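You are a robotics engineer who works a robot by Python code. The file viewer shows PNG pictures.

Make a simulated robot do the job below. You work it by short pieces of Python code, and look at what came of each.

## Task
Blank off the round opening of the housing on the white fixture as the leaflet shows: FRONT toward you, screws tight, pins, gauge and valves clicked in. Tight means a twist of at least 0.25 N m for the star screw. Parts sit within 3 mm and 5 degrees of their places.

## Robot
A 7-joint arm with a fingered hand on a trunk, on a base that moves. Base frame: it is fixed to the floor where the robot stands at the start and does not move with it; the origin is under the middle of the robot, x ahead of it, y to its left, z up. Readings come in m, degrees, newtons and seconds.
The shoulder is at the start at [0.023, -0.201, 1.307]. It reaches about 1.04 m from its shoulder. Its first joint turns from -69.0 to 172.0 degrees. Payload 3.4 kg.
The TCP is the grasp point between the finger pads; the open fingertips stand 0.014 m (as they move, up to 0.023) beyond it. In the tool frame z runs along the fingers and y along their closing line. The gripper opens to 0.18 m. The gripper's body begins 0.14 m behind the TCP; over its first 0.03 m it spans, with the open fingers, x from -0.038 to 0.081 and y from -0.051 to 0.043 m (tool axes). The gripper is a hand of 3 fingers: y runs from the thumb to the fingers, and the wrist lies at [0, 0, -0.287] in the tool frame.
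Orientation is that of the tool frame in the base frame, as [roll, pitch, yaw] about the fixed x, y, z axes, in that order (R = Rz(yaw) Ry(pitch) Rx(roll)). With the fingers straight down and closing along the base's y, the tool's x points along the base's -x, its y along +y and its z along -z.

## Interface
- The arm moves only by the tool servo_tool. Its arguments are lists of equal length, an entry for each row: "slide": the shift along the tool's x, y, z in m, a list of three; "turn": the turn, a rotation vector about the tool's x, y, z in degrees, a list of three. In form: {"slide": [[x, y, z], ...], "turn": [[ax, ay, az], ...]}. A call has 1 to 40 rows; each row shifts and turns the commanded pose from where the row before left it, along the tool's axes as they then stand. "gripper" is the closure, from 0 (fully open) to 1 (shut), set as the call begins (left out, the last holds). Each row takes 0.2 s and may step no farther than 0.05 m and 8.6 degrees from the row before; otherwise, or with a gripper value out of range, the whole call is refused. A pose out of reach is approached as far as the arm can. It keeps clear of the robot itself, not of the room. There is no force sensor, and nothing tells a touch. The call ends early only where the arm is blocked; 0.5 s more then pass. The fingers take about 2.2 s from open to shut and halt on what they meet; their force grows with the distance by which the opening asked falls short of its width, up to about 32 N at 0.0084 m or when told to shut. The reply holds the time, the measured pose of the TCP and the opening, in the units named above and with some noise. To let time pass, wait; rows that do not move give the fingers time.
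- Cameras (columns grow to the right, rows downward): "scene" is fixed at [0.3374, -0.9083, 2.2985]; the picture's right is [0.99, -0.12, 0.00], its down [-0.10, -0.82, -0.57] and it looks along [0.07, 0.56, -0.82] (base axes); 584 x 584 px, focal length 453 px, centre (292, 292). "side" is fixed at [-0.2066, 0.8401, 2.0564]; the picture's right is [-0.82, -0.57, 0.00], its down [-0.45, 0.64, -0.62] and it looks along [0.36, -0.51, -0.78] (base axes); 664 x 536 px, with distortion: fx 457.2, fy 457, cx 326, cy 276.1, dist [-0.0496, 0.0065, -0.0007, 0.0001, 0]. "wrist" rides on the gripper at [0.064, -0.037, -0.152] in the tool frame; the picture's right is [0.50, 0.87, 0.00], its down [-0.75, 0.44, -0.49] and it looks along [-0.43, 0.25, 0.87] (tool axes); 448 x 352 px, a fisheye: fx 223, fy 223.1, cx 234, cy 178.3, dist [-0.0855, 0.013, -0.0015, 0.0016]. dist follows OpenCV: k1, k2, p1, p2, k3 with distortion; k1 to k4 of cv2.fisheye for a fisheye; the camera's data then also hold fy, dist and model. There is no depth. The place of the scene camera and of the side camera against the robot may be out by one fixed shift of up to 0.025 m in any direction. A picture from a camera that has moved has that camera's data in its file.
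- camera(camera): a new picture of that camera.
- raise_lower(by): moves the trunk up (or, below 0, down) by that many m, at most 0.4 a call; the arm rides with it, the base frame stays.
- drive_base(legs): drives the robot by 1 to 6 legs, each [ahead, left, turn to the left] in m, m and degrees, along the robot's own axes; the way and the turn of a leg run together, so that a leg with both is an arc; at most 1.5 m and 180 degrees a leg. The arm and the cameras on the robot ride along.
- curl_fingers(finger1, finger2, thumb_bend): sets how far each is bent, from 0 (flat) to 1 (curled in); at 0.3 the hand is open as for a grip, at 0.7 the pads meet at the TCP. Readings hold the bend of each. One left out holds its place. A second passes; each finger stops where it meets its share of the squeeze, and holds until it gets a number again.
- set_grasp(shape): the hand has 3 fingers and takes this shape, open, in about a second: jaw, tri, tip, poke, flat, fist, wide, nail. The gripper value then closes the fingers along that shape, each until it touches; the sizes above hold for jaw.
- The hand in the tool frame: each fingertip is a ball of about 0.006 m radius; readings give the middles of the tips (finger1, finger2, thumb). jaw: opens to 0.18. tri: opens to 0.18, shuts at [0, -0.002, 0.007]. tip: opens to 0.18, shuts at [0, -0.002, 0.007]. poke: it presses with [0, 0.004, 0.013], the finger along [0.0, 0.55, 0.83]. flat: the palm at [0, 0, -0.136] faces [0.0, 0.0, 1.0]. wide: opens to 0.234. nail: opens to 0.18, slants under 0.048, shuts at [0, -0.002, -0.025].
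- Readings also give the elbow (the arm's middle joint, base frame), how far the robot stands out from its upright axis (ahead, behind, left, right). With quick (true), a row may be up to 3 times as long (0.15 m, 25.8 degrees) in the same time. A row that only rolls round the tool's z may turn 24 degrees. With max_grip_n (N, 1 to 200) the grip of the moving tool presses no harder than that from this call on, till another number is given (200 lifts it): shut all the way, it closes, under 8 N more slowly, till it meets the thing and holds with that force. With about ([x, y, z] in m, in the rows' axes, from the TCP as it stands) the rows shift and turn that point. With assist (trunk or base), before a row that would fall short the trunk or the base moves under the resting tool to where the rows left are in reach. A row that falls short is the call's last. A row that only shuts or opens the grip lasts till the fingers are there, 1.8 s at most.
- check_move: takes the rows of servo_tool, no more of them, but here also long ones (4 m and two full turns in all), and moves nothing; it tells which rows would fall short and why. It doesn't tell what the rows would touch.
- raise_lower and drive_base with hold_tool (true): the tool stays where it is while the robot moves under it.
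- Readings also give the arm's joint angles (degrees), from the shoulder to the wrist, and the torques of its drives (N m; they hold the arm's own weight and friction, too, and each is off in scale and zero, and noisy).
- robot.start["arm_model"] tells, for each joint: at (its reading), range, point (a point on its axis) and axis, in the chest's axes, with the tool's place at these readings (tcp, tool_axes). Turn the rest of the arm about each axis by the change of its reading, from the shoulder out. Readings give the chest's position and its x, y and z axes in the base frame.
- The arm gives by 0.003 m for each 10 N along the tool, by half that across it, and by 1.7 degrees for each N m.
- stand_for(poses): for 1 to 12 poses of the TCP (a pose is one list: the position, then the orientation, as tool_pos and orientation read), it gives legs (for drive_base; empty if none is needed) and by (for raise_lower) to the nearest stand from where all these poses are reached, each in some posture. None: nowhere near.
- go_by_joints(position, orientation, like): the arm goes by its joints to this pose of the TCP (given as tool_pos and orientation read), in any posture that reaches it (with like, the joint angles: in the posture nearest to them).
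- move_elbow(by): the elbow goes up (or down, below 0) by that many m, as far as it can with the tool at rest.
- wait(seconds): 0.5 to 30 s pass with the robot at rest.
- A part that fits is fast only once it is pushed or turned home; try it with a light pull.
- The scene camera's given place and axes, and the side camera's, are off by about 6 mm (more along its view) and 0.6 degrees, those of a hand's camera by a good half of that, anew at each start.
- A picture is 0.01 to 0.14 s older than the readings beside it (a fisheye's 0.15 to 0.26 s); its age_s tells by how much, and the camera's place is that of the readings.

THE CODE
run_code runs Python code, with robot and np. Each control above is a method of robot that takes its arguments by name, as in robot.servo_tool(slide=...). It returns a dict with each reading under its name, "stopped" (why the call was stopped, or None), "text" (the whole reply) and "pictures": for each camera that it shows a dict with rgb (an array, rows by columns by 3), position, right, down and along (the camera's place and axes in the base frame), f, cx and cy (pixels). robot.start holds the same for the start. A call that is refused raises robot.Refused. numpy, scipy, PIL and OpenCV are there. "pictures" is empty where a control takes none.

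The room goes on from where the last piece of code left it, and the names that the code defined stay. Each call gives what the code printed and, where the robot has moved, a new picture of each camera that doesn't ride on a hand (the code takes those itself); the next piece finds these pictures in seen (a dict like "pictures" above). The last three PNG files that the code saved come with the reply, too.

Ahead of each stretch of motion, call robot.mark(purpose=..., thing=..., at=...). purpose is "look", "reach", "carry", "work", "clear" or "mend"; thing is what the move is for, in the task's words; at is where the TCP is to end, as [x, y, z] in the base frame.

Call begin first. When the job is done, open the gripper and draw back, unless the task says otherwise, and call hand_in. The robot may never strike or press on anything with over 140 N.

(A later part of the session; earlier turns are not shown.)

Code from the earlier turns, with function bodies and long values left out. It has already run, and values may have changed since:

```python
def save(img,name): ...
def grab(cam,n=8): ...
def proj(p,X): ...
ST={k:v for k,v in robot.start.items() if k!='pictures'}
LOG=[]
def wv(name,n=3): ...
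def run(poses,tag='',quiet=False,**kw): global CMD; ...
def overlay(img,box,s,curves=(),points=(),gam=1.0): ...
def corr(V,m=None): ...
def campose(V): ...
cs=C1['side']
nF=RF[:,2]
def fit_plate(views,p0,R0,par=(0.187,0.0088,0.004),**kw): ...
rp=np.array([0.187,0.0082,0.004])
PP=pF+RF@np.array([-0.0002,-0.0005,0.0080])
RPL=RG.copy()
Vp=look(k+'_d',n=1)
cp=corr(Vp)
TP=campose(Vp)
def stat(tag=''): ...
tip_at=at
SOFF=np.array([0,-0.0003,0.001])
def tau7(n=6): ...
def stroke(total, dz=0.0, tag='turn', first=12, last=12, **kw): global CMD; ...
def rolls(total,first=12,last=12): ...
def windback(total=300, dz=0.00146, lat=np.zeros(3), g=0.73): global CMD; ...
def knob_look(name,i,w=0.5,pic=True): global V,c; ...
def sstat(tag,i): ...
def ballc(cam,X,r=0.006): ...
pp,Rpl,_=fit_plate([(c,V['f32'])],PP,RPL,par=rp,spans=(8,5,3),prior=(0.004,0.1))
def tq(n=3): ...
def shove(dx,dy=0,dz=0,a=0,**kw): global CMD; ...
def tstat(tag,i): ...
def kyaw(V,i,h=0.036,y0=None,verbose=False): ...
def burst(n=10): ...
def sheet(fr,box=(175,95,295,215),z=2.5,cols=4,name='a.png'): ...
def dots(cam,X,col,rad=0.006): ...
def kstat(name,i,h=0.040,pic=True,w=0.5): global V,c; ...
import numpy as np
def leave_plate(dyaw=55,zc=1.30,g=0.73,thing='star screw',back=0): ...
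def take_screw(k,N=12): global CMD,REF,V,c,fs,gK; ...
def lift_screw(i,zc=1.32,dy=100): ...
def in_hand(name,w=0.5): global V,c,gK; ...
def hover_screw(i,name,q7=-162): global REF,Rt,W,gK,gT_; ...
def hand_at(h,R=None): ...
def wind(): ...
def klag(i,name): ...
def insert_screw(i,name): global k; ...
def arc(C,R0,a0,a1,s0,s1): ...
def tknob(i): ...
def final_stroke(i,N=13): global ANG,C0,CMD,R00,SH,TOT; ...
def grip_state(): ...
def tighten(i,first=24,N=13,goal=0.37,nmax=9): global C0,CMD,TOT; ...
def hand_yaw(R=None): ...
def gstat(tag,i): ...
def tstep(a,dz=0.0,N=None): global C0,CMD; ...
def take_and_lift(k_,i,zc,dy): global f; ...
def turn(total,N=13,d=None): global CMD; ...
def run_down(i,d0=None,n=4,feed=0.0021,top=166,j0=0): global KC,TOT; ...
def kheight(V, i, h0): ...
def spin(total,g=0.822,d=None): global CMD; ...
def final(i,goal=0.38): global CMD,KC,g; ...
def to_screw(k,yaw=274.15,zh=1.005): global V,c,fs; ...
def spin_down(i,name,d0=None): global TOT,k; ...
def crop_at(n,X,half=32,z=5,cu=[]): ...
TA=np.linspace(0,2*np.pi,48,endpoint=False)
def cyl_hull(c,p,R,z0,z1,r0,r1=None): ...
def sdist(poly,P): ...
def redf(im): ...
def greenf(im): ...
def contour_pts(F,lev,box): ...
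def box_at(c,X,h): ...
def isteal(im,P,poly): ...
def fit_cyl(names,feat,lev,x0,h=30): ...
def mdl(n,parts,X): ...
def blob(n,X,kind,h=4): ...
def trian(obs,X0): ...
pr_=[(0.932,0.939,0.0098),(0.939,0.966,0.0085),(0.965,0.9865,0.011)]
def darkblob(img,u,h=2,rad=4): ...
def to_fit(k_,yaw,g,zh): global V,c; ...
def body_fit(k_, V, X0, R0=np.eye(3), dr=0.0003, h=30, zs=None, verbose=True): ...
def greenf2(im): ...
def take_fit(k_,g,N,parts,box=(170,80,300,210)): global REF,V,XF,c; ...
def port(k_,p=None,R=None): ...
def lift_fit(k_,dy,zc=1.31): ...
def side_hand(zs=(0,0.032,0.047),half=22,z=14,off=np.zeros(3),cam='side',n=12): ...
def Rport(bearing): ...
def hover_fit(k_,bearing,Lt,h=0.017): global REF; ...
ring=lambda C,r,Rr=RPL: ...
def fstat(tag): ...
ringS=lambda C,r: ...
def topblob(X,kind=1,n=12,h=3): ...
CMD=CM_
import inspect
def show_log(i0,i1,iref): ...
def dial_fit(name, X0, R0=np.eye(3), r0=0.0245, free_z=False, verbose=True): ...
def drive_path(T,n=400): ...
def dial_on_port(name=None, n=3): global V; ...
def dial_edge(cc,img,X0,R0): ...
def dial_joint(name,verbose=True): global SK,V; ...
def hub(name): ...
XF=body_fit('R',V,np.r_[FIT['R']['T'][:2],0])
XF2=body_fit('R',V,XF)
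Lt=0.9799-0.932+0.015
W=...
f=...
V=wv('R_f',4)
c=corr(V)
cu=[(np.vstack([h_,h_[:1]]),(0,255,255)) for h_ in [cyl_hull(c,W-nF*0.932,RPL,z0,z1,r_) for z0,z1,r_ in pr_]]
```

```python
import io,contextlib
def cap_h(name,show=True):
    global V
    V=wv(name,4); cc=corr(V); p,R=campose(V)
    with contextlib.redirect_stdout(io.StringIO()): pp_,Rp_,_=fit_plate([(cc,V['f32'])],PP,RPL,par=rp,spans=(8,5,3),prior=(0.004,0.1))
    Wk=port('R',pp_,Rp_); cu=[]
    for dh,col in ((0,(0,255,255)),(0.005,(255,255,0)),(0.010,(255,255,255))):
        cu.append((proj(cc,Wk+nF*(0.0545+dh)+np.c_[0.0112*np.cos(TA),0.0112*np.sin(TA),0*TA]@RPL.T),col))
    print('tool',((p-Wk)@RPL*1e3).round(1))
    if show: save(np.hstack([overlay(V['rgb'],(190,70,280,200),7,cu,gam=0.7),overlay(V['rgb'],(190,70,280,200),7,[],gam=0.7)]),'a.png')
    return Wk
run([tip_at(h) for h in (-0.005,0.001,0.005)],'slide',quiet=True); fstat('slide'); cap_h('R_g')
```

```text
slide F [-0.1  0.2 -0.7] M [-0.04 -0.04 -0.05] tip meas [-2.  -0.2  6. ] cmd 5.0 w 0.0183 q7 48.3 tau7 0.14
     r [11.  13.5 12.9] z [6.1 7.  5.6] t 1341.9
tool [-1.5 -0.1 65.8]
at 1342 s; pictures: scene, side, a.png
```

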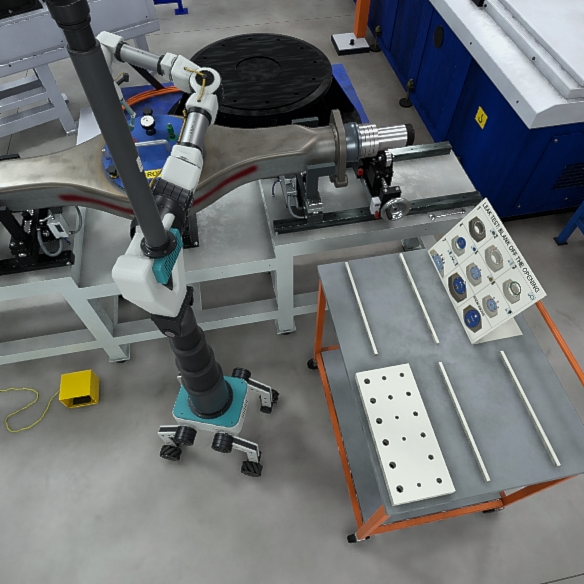

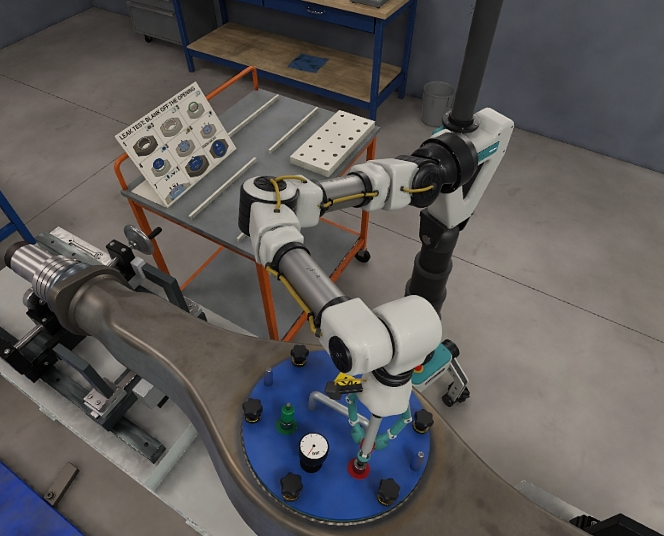

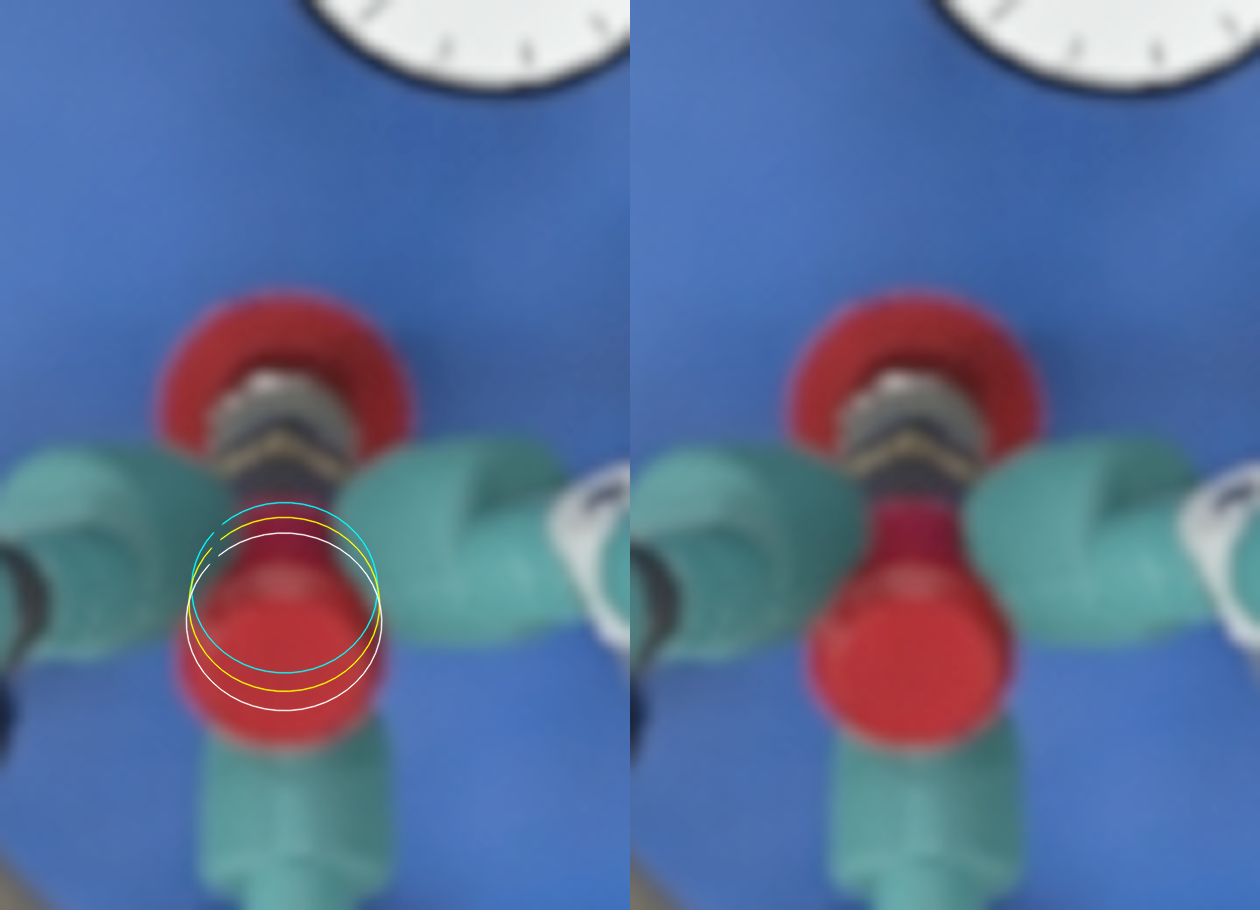

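```python
robot.mark(purpose='work',thing='red valve',at=list(map(float,tip_at(-0.016)[0])))
gT_=np.array([-0.0002,-0.0006,Lt])
run([tip_at(h) for h in (0.0,-0.005,-0.010,-0.014,-0.017)],'press',quiet=True); f=fstat('press'); cap_h('R_h')
```

```text
press F [-0.5  0.   7.8] M [-0.01 -0.   -0.06] tip meas [ -2.3   0.1 -12.1] cmd -17.0 w 0.0176 q7 48.1 tau7 0.14
     r [10.7 12.4 13.4] z [5.9 5.8 5.8] t 1343.4
tool [-2.9  0.1 50.1]
at 1343 s; pictures: scene, side, a.png
```

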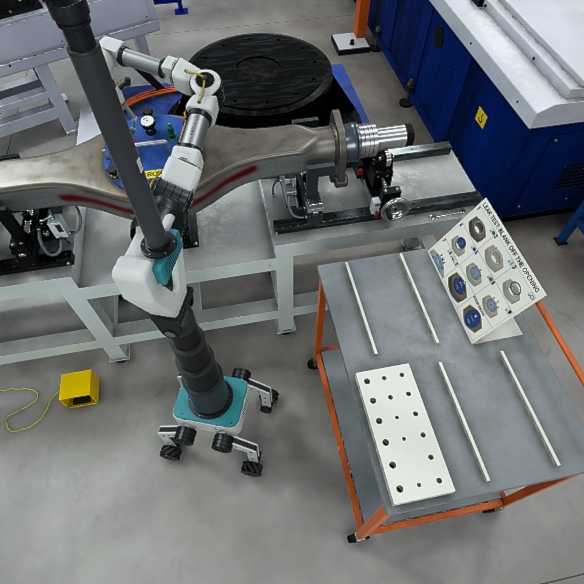

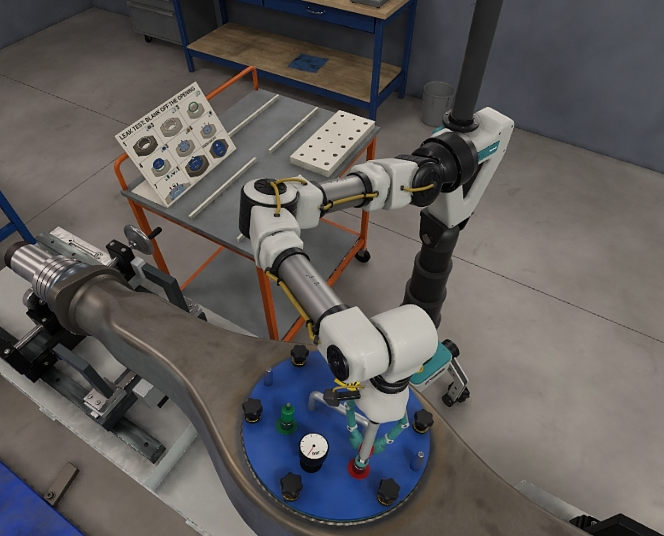

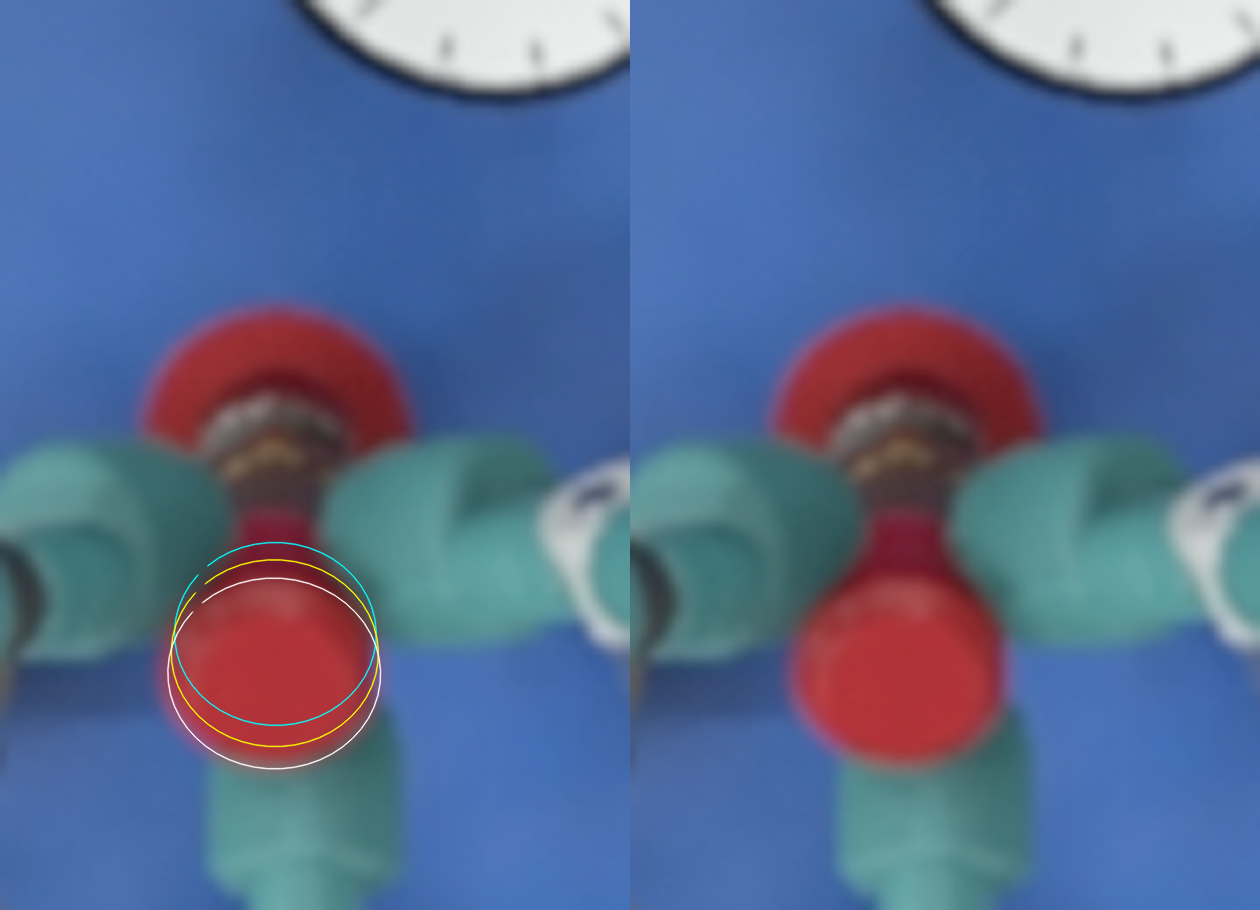

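```python
W=W+RPL@np.array([0.0018,0,0])
run([tip_at(h) for h in (-0.017,-0.018,-0.020,-0.022)],'press',quiet=True,gripper=0.945,max_grip_n=20); f=fstat('press'); cap_h('R_i')
```

```text
press F [-1.3 -0.2 12.1] M [0.03 0.06 0.  ] tip meas [ -2.3   0.3 -13.1] cmd -22.0 w 0.0182 q7 47.6 tau7 0.21
     r [ 9.  11.9 13.5] z [5.5 5.4 5.5] t 1344.5
tool [-1.4 -1.1 49.5]
at 1345 s; pictures: scene, side, a.png
```

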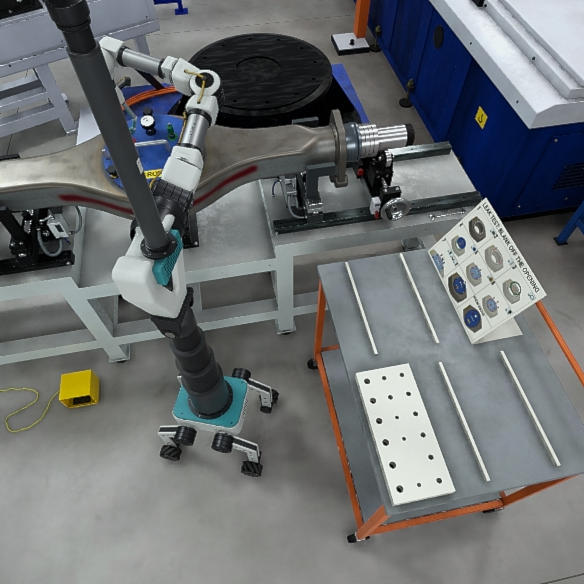

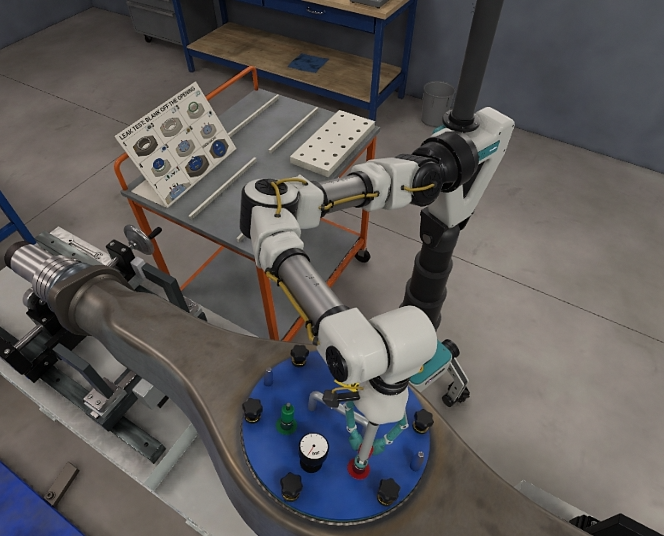

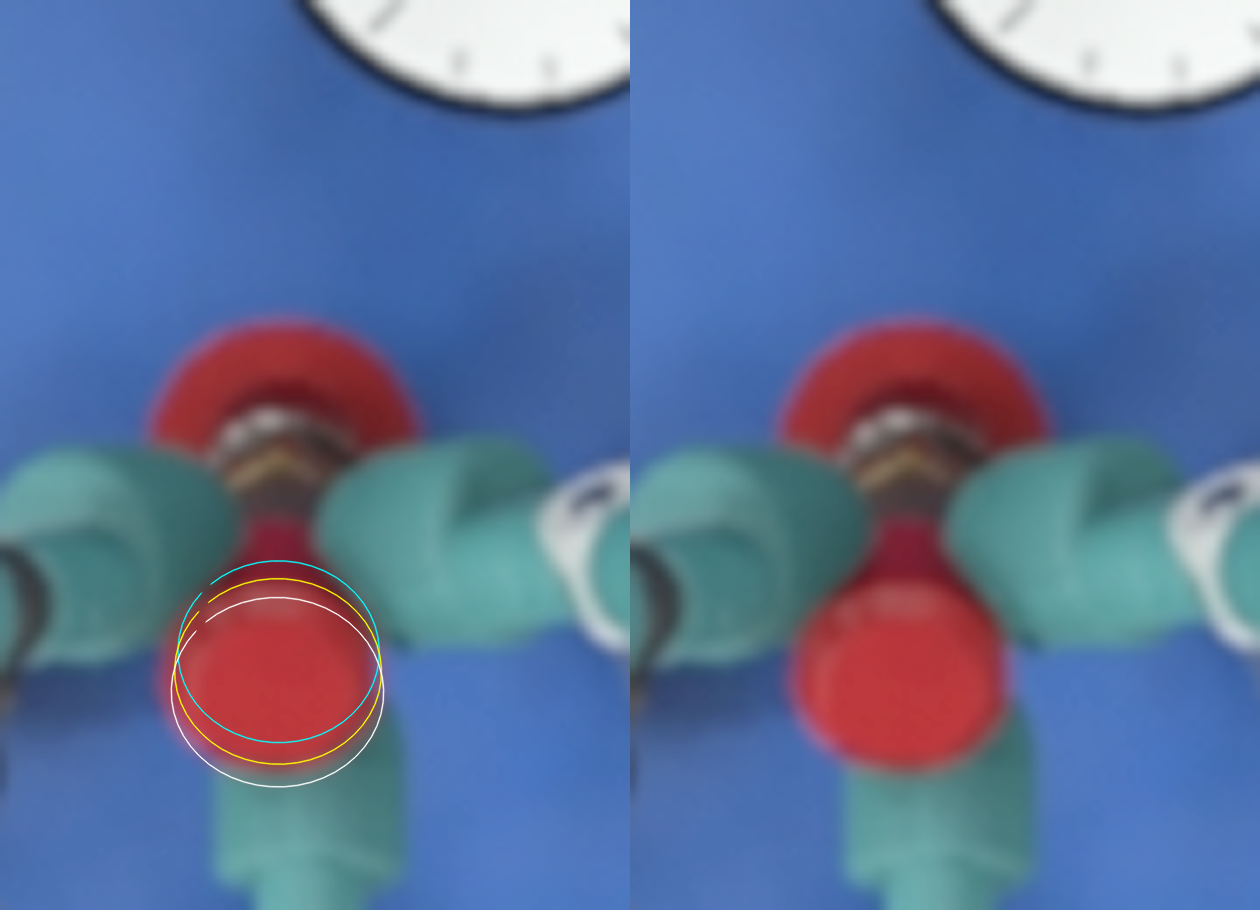

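```python
W=W-RPL@np.array([0.0008,0,0]); gT_=np.array([0,0,Lt])
run([tip_at(h) for h in (-0.015,-0.012,0.0,0.017)],'rise',quiet=True,gripper=0.83,max_grip_n=200); f=fstat('rise'); Wk=cap_h('R_j')
a,b=side_hand(zs=(0,Lt-0.015,Lt),half=26,z=13,off=SOFF); save(b,'b.png'); REF=dict(ST)
```

```text
rise F [ 0.3  0.4 -0.4] M [-0.01 -0.01  0.02] tip meas [-1.3  1.7 17.6] cmd 17.0 w 0.0345 q7 47.9 tau7 0.22
     r [22.7 22.6 21.9] z [7.6 6.6 7.3] t 1345.8
tool [-0.1  0.1 76.3]
at 1346 s; pictures: scene, side, a.png, b.png
```

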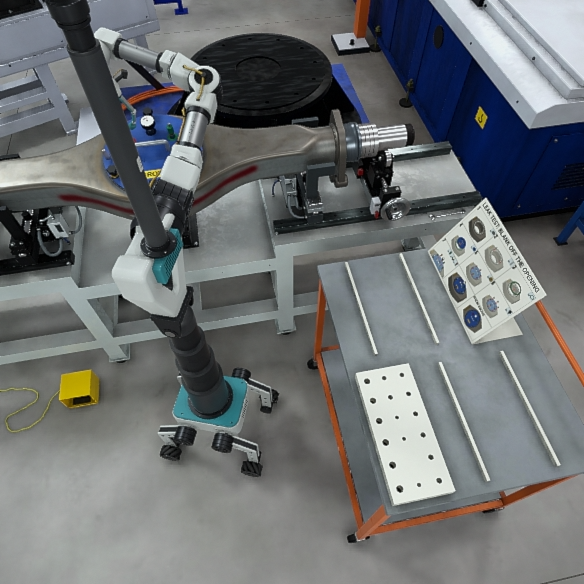

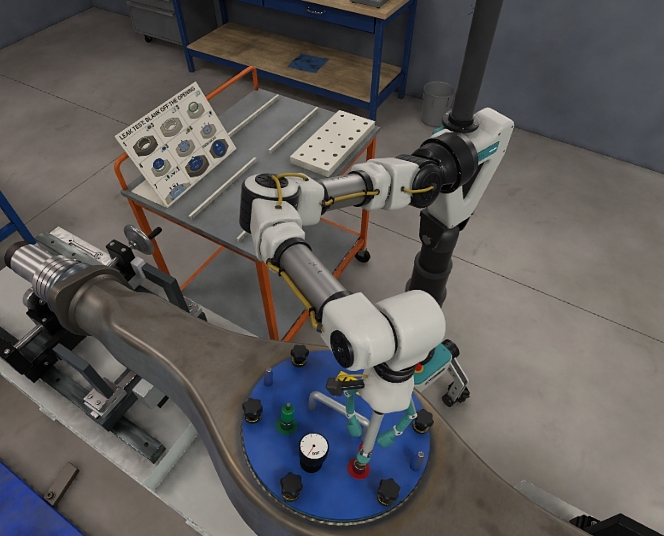

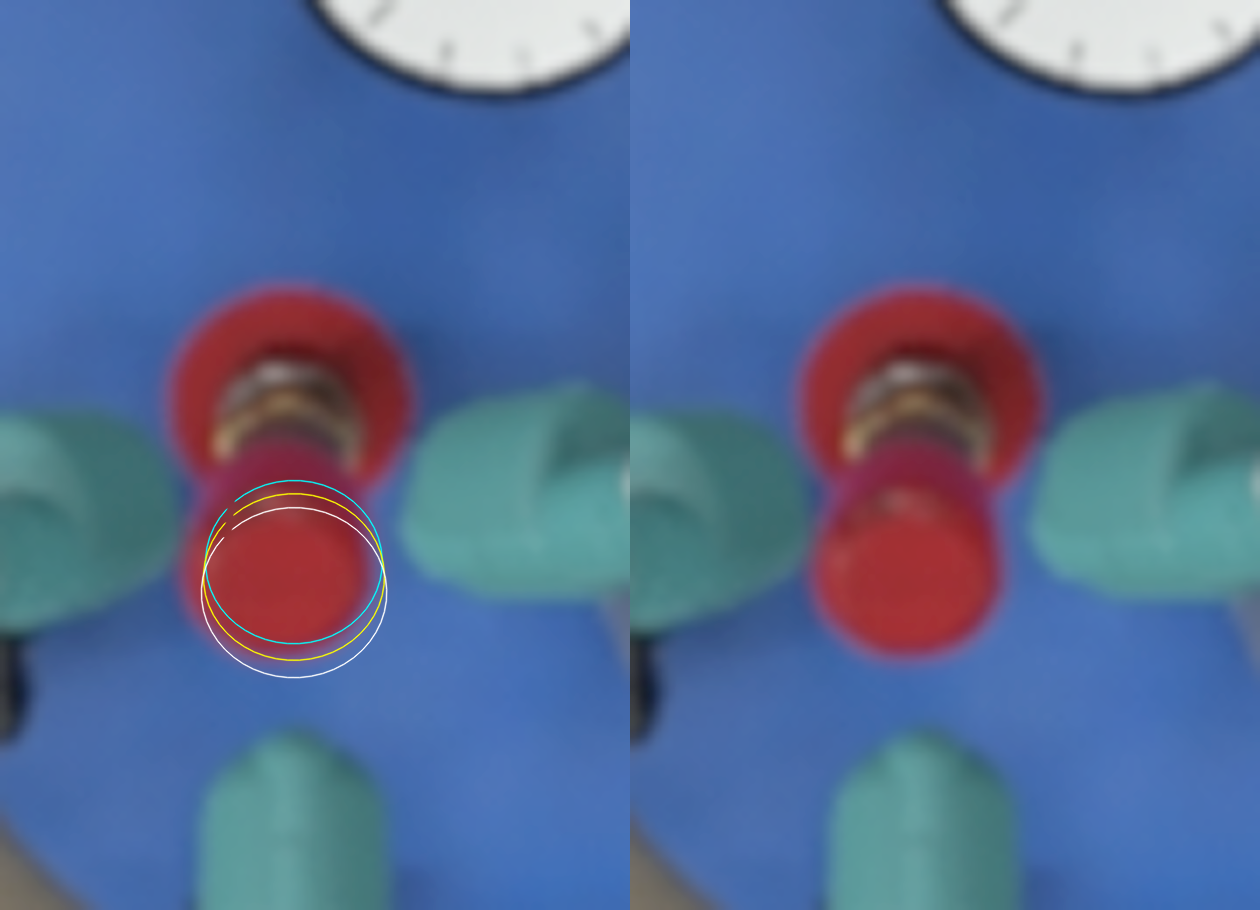

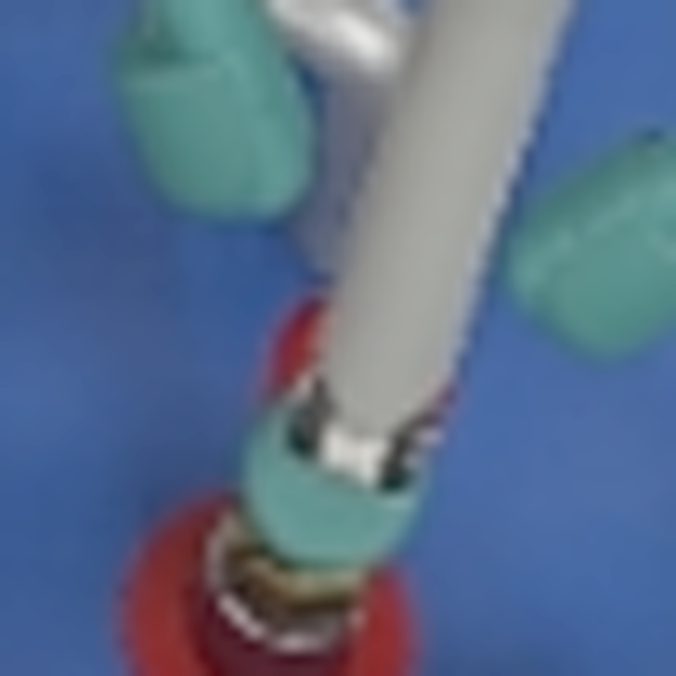

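```python
cc=corr(V); W=W-0.0008*(np.array(cc['right'])-nF*(np.array(cc['right'])@nF))
run([tip_at(h) for h in (0.017,0.017,0.012,0.007,0.002,-0.002)],'press',quiet=True,gripper=0.985,max_grip_n=15); f=fstat('press'); cap_h('R_k')
a,b=side_hand(zs=(0,Lt-0.015,Lt),half=26,z=13,off=SOFF+nF*-0.015); save(b,'b.png')
```

```text
press F [-2.8 -0.3  4.3] M [ 0.02  0.08 -0.03] tip meas [-0.8  1.2 -3.3] cmd -2.0 w 0.0003 q7 47.6 tau7 0.2
     r [19.  23.2 12.4] z [-1.  -3.6 -0.1] t 1348.7
tool [ 0.4 -0.2 62.3]
at 1350 s; pictures: scene, side, a.png, b.png
```

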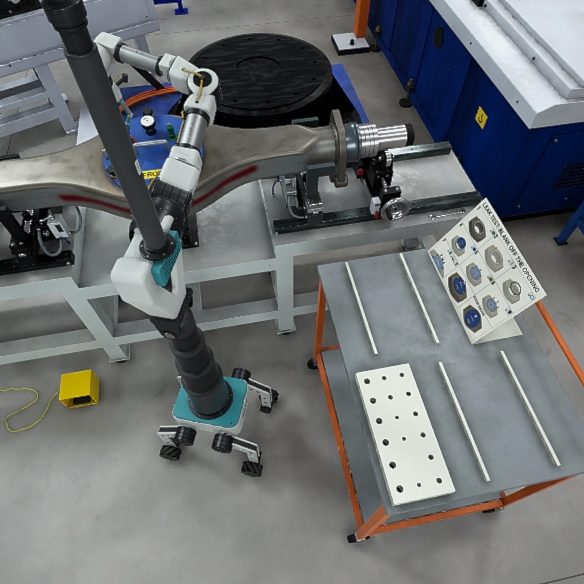

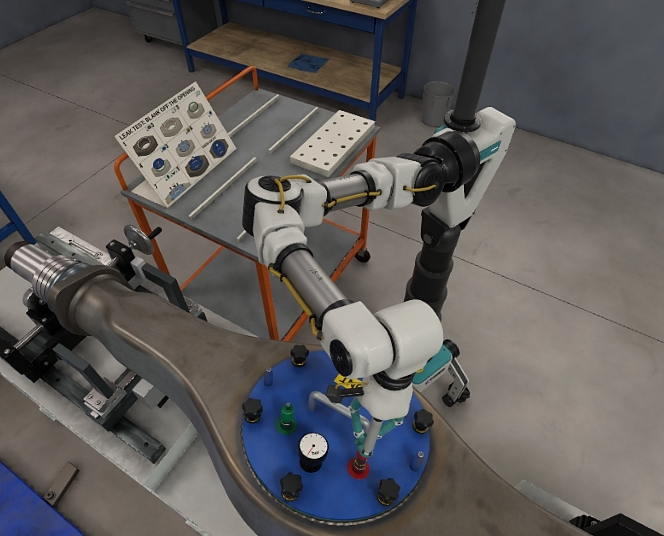

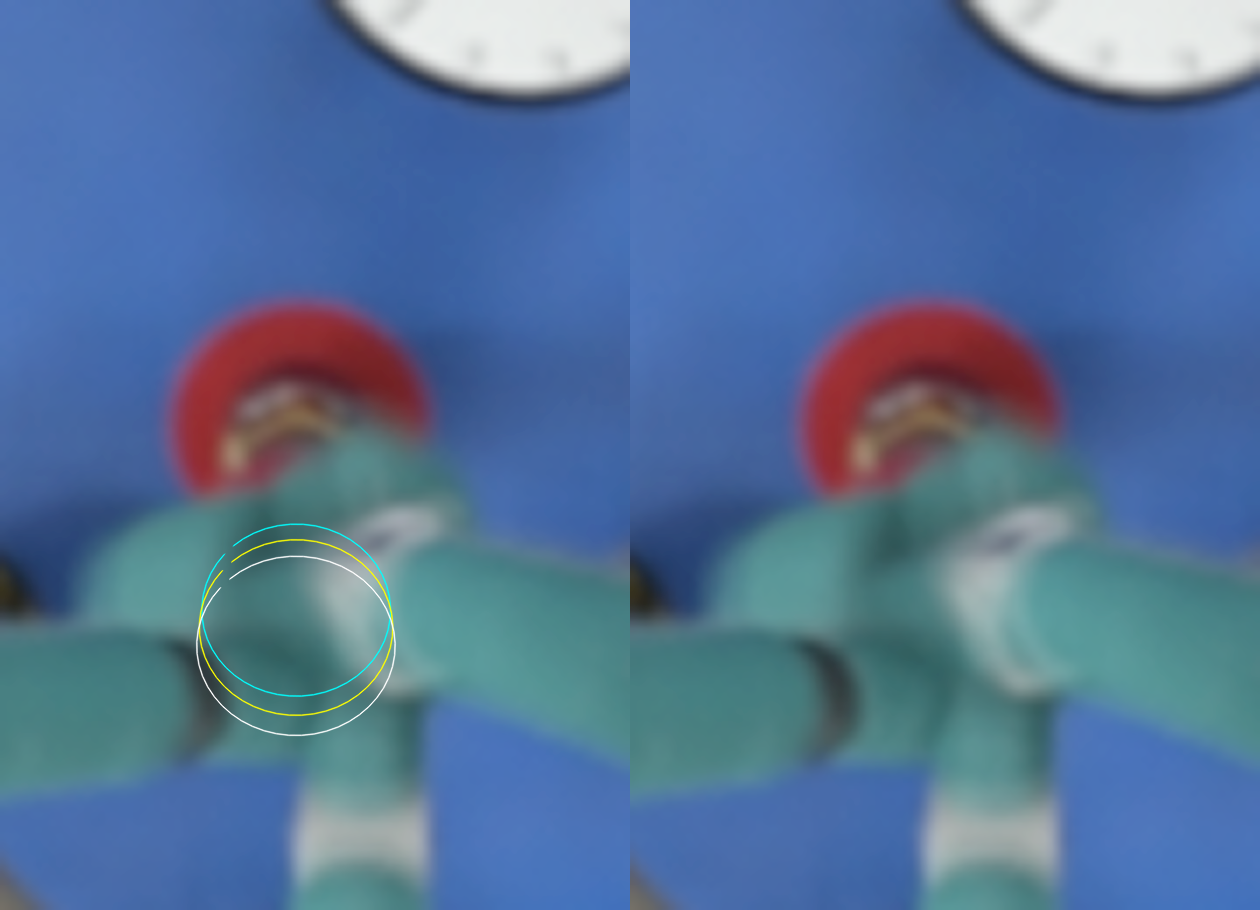

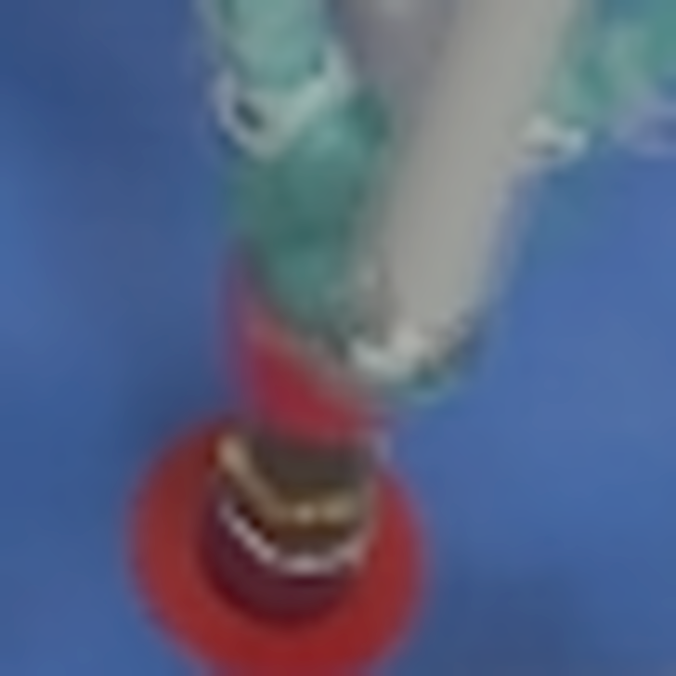

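```python
print(ST['fingertips'],ST['bend'])
idx=[i for i,(t,s) in enumerate(LOG) if 'grip_width' in s and s['grip_width']<0.002 and i>200]
print(idx)
for i in range(idx[0]-2,min(idx[-2]+6,idx[0]+24)):
    t,s=LOG[i]; print(i,t,s['time_s'],s['tool_pos'],s['grip_width'],s['shape'],s['bend'],(np.array(s['fingertips'])*1e3).round(0).tolist())
cap_h('R_l'); print(V['st']['fingertips'] if 'st' in V else '')
a,b=side_hand(zs=(0,Lt-0.015,Lt),half=32,z=11,off=SOFF); save(b,'b.png')
```

```text
[[-0.0095, -0.0165, -0.001], [0.023, -0.003, -0.0036], [-0.0002, 0.0124, -0.0001]] [0.77, 0.79, 0.76]
[336, 337, 460, 461, 469, 470, 471, 472, 473, 474, 475, 476, 477, 674]
334 turn 585.6 [-0.0118, 0.3967, 1.172] 0.0313 jaw [0.64, 0.63, 0.63] [[19.0, 10.0, 6.0], [-18.0, 11.0, 7.0], [0.0, -21.0, 6.0]]
335 turn 586.9 [-0.0146, 0.3879, 1.1807] 0.0218 jaw [0.72, 0.72, 0.66] [[3.0, 2.0, 1.0], [-3.0, 0.0, 2.0], [0.0, -4.0, 1.0]]
336 turn 588.4 [-0.0117, 0.3918, 1.1858] 0.0017 jaw [0.71, 0.71, 0.72] [[4.0, 2.0, 5.0], [-2.0, 3.0, 7.0], [-1.0, -3.0, 4.0]]
337 wait 589.0 [-0.0142, 0.3928, 1.1823] 0.0 jaw [0.74, 0.76, 0.73] [[-3.0, -11.0, 2.0], [16.0, 2.0, 0.0], [-1.0, 8.0, 3.0]]
338 off 590.3 [-0.0136, 0.3917, 1.1918] 0.0048 jaw [0.69, 0.69, 0.69] [[9.0, 4.0, 8.0], [-7.0, 5.0, 8.0], [0.0, -8.0, 7.0]]
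339 back 593.1 [-0.0124, 0.3911, 1.1911] 0.0493 jaw [0.59, 0.59, 0.59] [[26.0, 15.0, 7.0], [-28.0, 15.0, 7.0], [0.0, -30.0, 7.0]]
340 wait 593.6 [-0.0124, 0.391, 1.1912] 0.0493 jaw [0.59, 0.59, 0.59] [[26.0, 15.0, 7.0], [-28.0, 15.0, 7.0], [0.0, -30.0, 7.0]]
341 down 594.9 [-0.0134, 0.3962, 1.1721] 0.0493 jaw [0.59, 0.59, 0.59] [[26.0, 15.0, 7.0], [-28.0, 15.0, 7.0], [0.0, -30.0, 7.0]]
342 close 596.8 [-0.012, 0.3915, 1.1837] 0.0315 jaw [0.63, 0.63, 0.63] [[18.0, 10.0, 8.0], [-19.0, 11.0, 7.0], [-0.0, -20.0, 7.0]]
343 wait 597.3 [-0.0137, 0.3965, 1.1725] 0.0294 jaw [0.63, 0.63, 0.63] [[18.0, 11.0, 8.0], [-19.0, 11.0, 8.0], [-1.0, -22.0, 8.0]]
344 roll 599.0 [-0.014, 0.3957, 1.1727] 0.0299 jaw [0.63, 0.63, 0.63] [[20.0, 12.0, 8.0], [-19.0, 11.0, 8.0], [-1.0, -22.0, 8.0]]
345 roll 599.7 [-0.0133, 0.3943, 1.1733] 0.0299 jaw [0.63, 0.63, 0.63] [[21.0, 11.0, 8.0], [-19.0, 11.0, 8.0], [0.0, -23.0, 8.0]]
346 roll 600.5 [-0.0138, 0.3946, 1.1734] 0.0297 jaw [0.62, 0.63, 0.63] [[21.0, 11.0, 8.0], [-19.0, 11.0, 8.0], [0.0, -23.0, 8.0]]
347 roll 601.3 [-0.0138, 0.3945, 1.1732] 0.0299 jaw [0.62, 0.63, 0.63] [[21.0, 11.0, 8.0], [-19.0, 11.0, 8.0], [0.0, -23.0, 8.0]]
348 wait 601.9 [-0.0135, 0.3948, 1.1732] 0.0299 jaw [0.62, 0.63, 0.63] [[21.0, 11.0, 8.0], [-19.0, 11.0, 8.0], [0.0, -23.0, 8.0]]
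349 roll 607.3 [-0.0137, 0.395, 1.1728] 0.0394 jaw [0.61, 0.61, 0.62] [[22.0, 13.0, 7.0], [-23.0, 13.0, 6.0], [-0.0, -26.0, 7.0]]
350 close 608.3 [-0.0122, 0.3954, 1.1754] 0.0236 jaw [0.63, 0.63, 0.65] [[18.0, 11.0, 8.0], [-19.0, 11.0, 8.0], [0.0, -21.0, 8.0]]
351 wait 608.9 [-0.0125, 0.3939, 1.1764] 0.0277 jaw [0.64, 0.64, 0.63] [[18.0, 10.0, 8.0], [-17.0, 9.0, 7.0], [-0.0, -22.0, 7.0]]
352 wait 609.4 [-0.01, 0.3894, 1.1824] 0.0193 jaw [0.72, 0.72, 0.66] [[3.0, 0.0, 2.0], [-3.0, 1.0, 0.0], [0.0, -7.0, 1.0]]
353 off 613.7 [-0.0133, 0.391, 1.1883] 0.0095 jaw [0.68, 0.68, 0.68] [[10.0, 5.0, 7.0], [-9.0, 6.0, 7.0], [0.0, -12.0, 7.0]]
354 open 614.6 [-0.0141, 0.3916, 1.1867] 0.0508 jaw [0.59, 0.59, 0.59] [[26.0, 16.0, 7.0], [-27.0, 16.0, 7.0], [1.0, -31.0, 7.0]]
355 wait 615.2 [-0.0141, 0.3916, 1.1869] 0.0505 jaw [0.59, 0.59, 0.59] [[26.0, 16.0, 7.0], [-27.0, 16.0, 7.0], [1.0, -31.0, 7.0]]
356 down 616.0 [-0.0153, 0.3975, 1.1642] 0.0505 jaw [0.59, 0.59, 0.59] [[26.0, 16.0, 7.0], [-27.0, 16.0, 7.0], [1.0, -31.0, 7.0]]
357 close 617.4 [-0.0138, 0.3945, 1.1742] 0.0351 jaw [0.65, 0.66, 0.62] [[16.0, 9.0, 5.0], [-15.0, 9.0, 6.0], [-0.0, -19.0, 4.0]]
358 wait 618.0 [-0.0138, 0.3943, 1.174] 0.0351 jaw [0.65, 0.65, 0.62] [[16.0, 9.0, 5.0], [-15.0, 9.0, 6.0], [-0.0, -19.0, 4.0]]
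359 roll 641.1 [-0.0139, 0.3954, 1.1761] 0.0352 jaw [0.65, 0.66, 0.62] [[16.0, 8.0, 5.0], [-13.0, 10.0, 5.0], [-0.0, -19.0, 4.0]]
tool [-2.8  6.8 69. ]
[[-0.0095, -0.0165, -0.001], [0.023, -0.003, -0.0036], [-0.0002, 0.0124, -0.0001]]
at 1350 s; pictures: a.png, b.png
```

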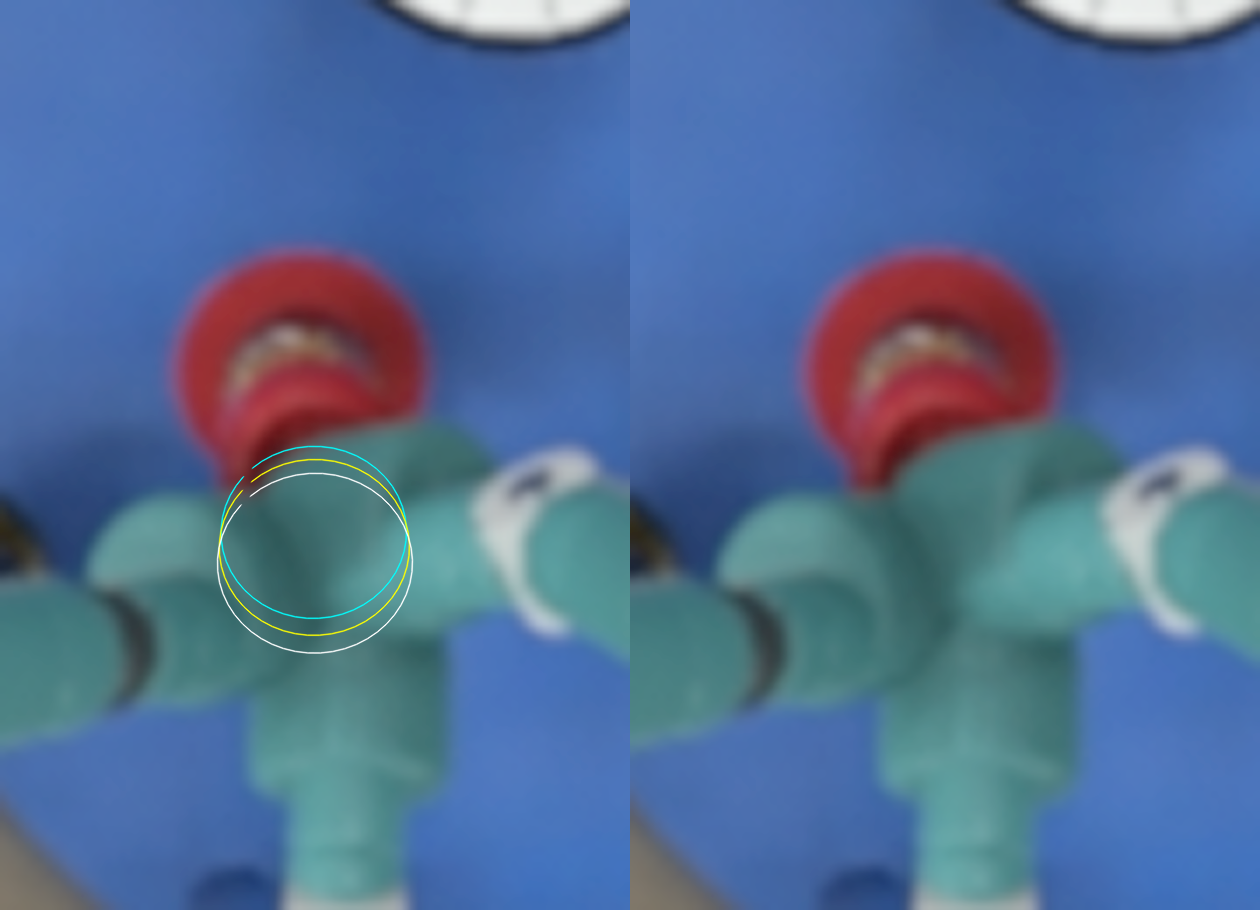

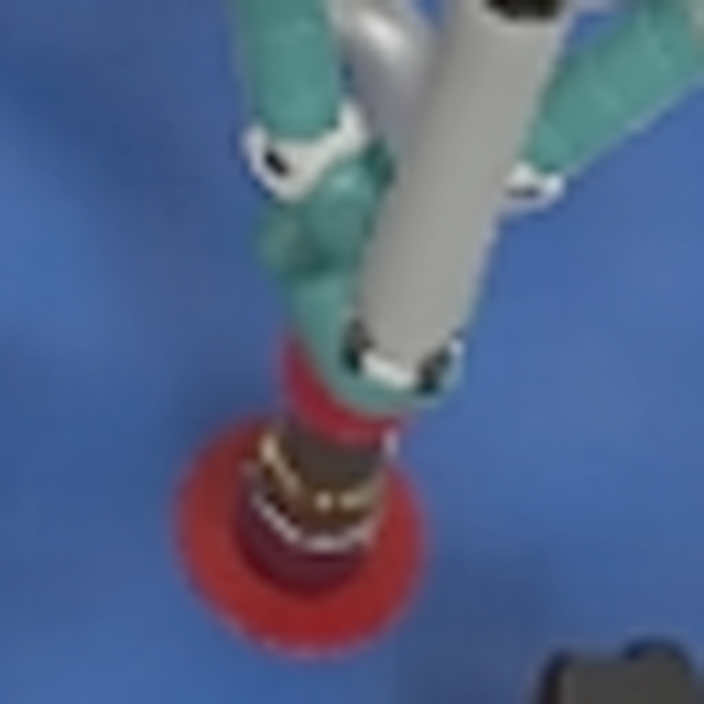

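```python
robot.mark(purpose='mend',thing='red valve',at=list(map(float,tip_at(0.022)[0])))
run([tip_at(h) for h in (0.012,0.022,0.022)],'off',quiet=True,gripper=0.83,max_grip_n=200); f=fstat('off'); print(ST['fingertips'],ST['bend']); Wk=cap_h('R_m')
a,b=side_hand(zs=(0,Lt-0.015,Lt),half=32,z=11,off=SOFF); save(b,'b.png')
```

```text
off F [ 0.  -0.1 -0.2] M [0.03 0.04 0.03] tip meas [-0.8  1.7 23.2] cmd 22.0 w 0.0307 q7 47.8 tau7 0.26
     r [22.  20.5 21.7] z [7.7 6.6 7.4] t 1351.3
[[0.0192, 0.0108, 0.0077], [-0.018, 0.0099, 0.0066], [-0.0004, -0.0217, 0.0074]] [0.63, 0.63, 0.63]
tool [ 1.7  1.1 84.4]
at 1351 s; pictures: scene, side, a.png, b.png
```

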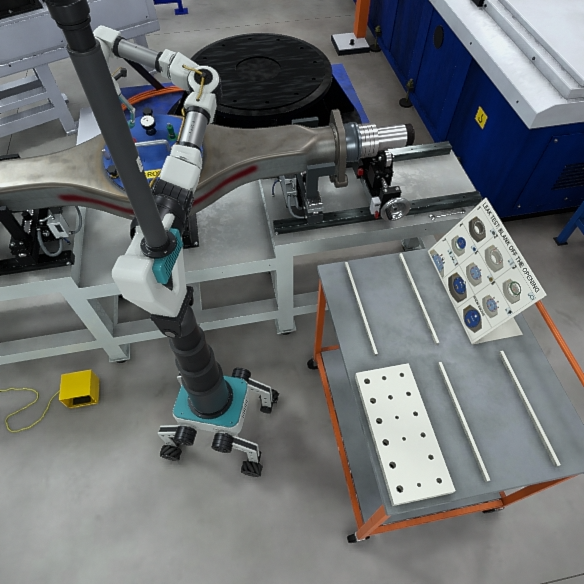

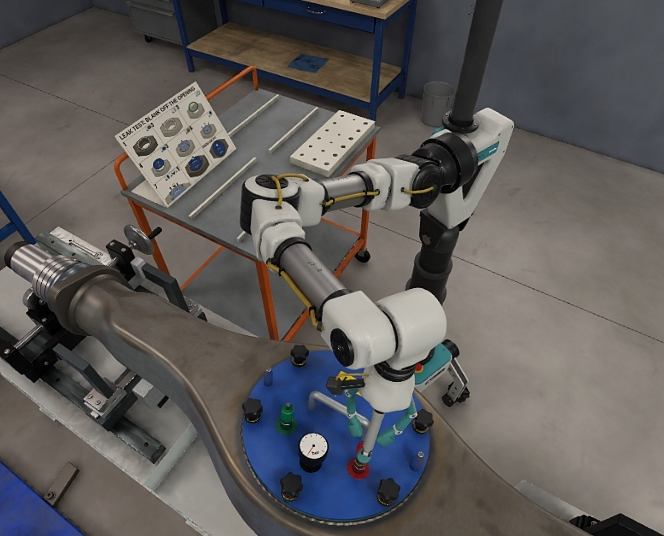

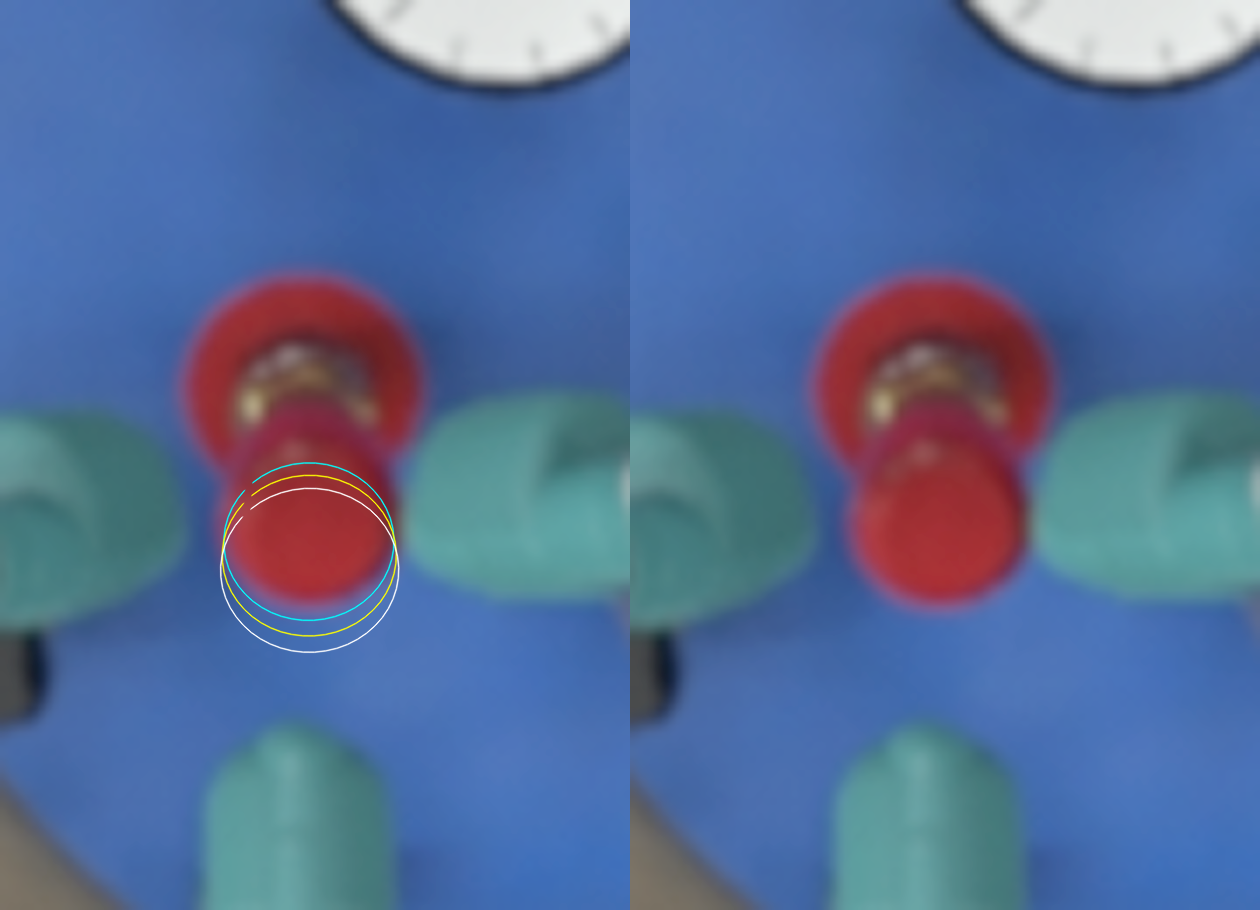

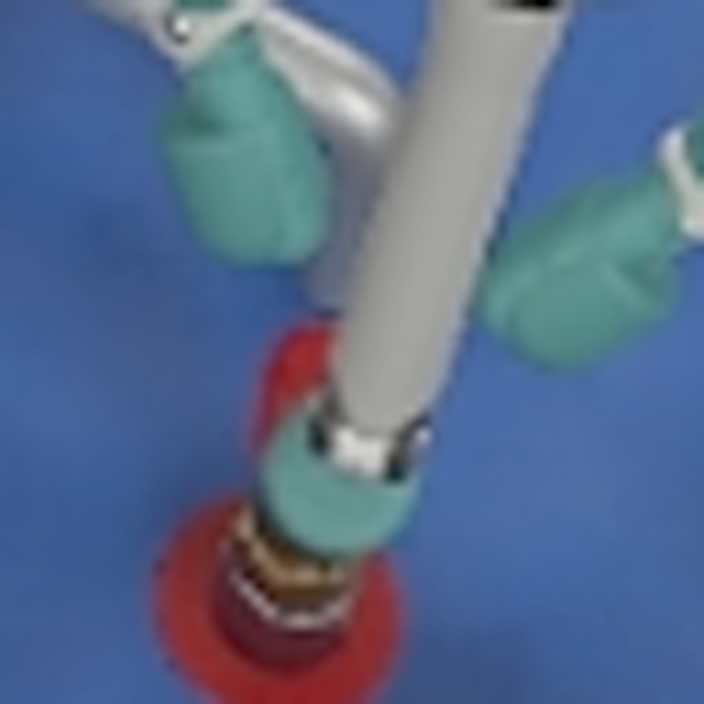

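```python
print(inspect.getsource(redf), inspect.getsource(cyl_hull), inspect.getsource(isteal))
SR=grab('side',24)
W0=port('R')+SOFF
def ring(cc,X,r): return proj(cc,X+r*np.c_[np.cos(TA),np.sin(TA),0*TA]@RPL.T)
cu=[(ring(cs,W0+nF*h_,r_),col) for h_,r_,col in ((0.0545,0.0115,(0,255,255)),(0.033,0.0115,(0,255,255)),(0.007,0.0105,(255,255,0)),(0,0.0115,(255,255,255)),(-0.018,0.021,(255,255,255)))]
b=(340,436,384,484)
save(np.hstack([overlay(SR['rgb'],b,15,cu,gam=0.7),overlay(SR['rgb'],b,15,[],gam=0.7)]),'b.png')
cc=corr(V)
cu=[(ring(cc,Wk+nF*h_,r_),col) for h_,r_,col in ((0.0545,0.0115,(0,255,255)),(0.033,0.0115,(0,255,255)),(0.007,0.0105,(255,255,0)),(0,0.0115,(255,255,255)),(-0.018,0.021,(255,255,255)))]
V=wv('R_m',10); b=(208,102,260,164)
save(np.hstack([overlay(V['rgb'],b,13,cu,gam=0.7),overlay(V['rgb'],b,13,[],gam=0.7)]),'a.png')
```

```text
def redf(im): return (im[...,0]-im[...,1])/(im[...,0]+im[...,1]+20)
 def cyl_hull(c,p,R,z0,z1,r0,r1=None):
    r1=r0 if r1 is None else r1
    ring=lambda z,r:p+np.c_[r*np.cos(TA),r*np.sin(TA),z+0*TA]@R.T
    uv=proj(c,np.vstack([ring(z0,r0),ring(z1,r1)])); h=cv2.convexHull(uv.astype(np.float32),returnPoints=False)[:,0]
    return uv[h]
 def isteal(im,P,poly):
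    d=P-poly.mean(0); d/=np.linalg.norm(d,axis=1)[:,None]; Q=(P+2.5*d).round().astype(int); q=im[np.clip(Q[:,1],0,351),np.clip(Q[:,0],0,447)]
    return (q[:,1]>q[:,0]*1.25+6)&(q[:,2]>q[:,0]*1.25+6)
at 1351 s; pictures: b.png, a.png
```

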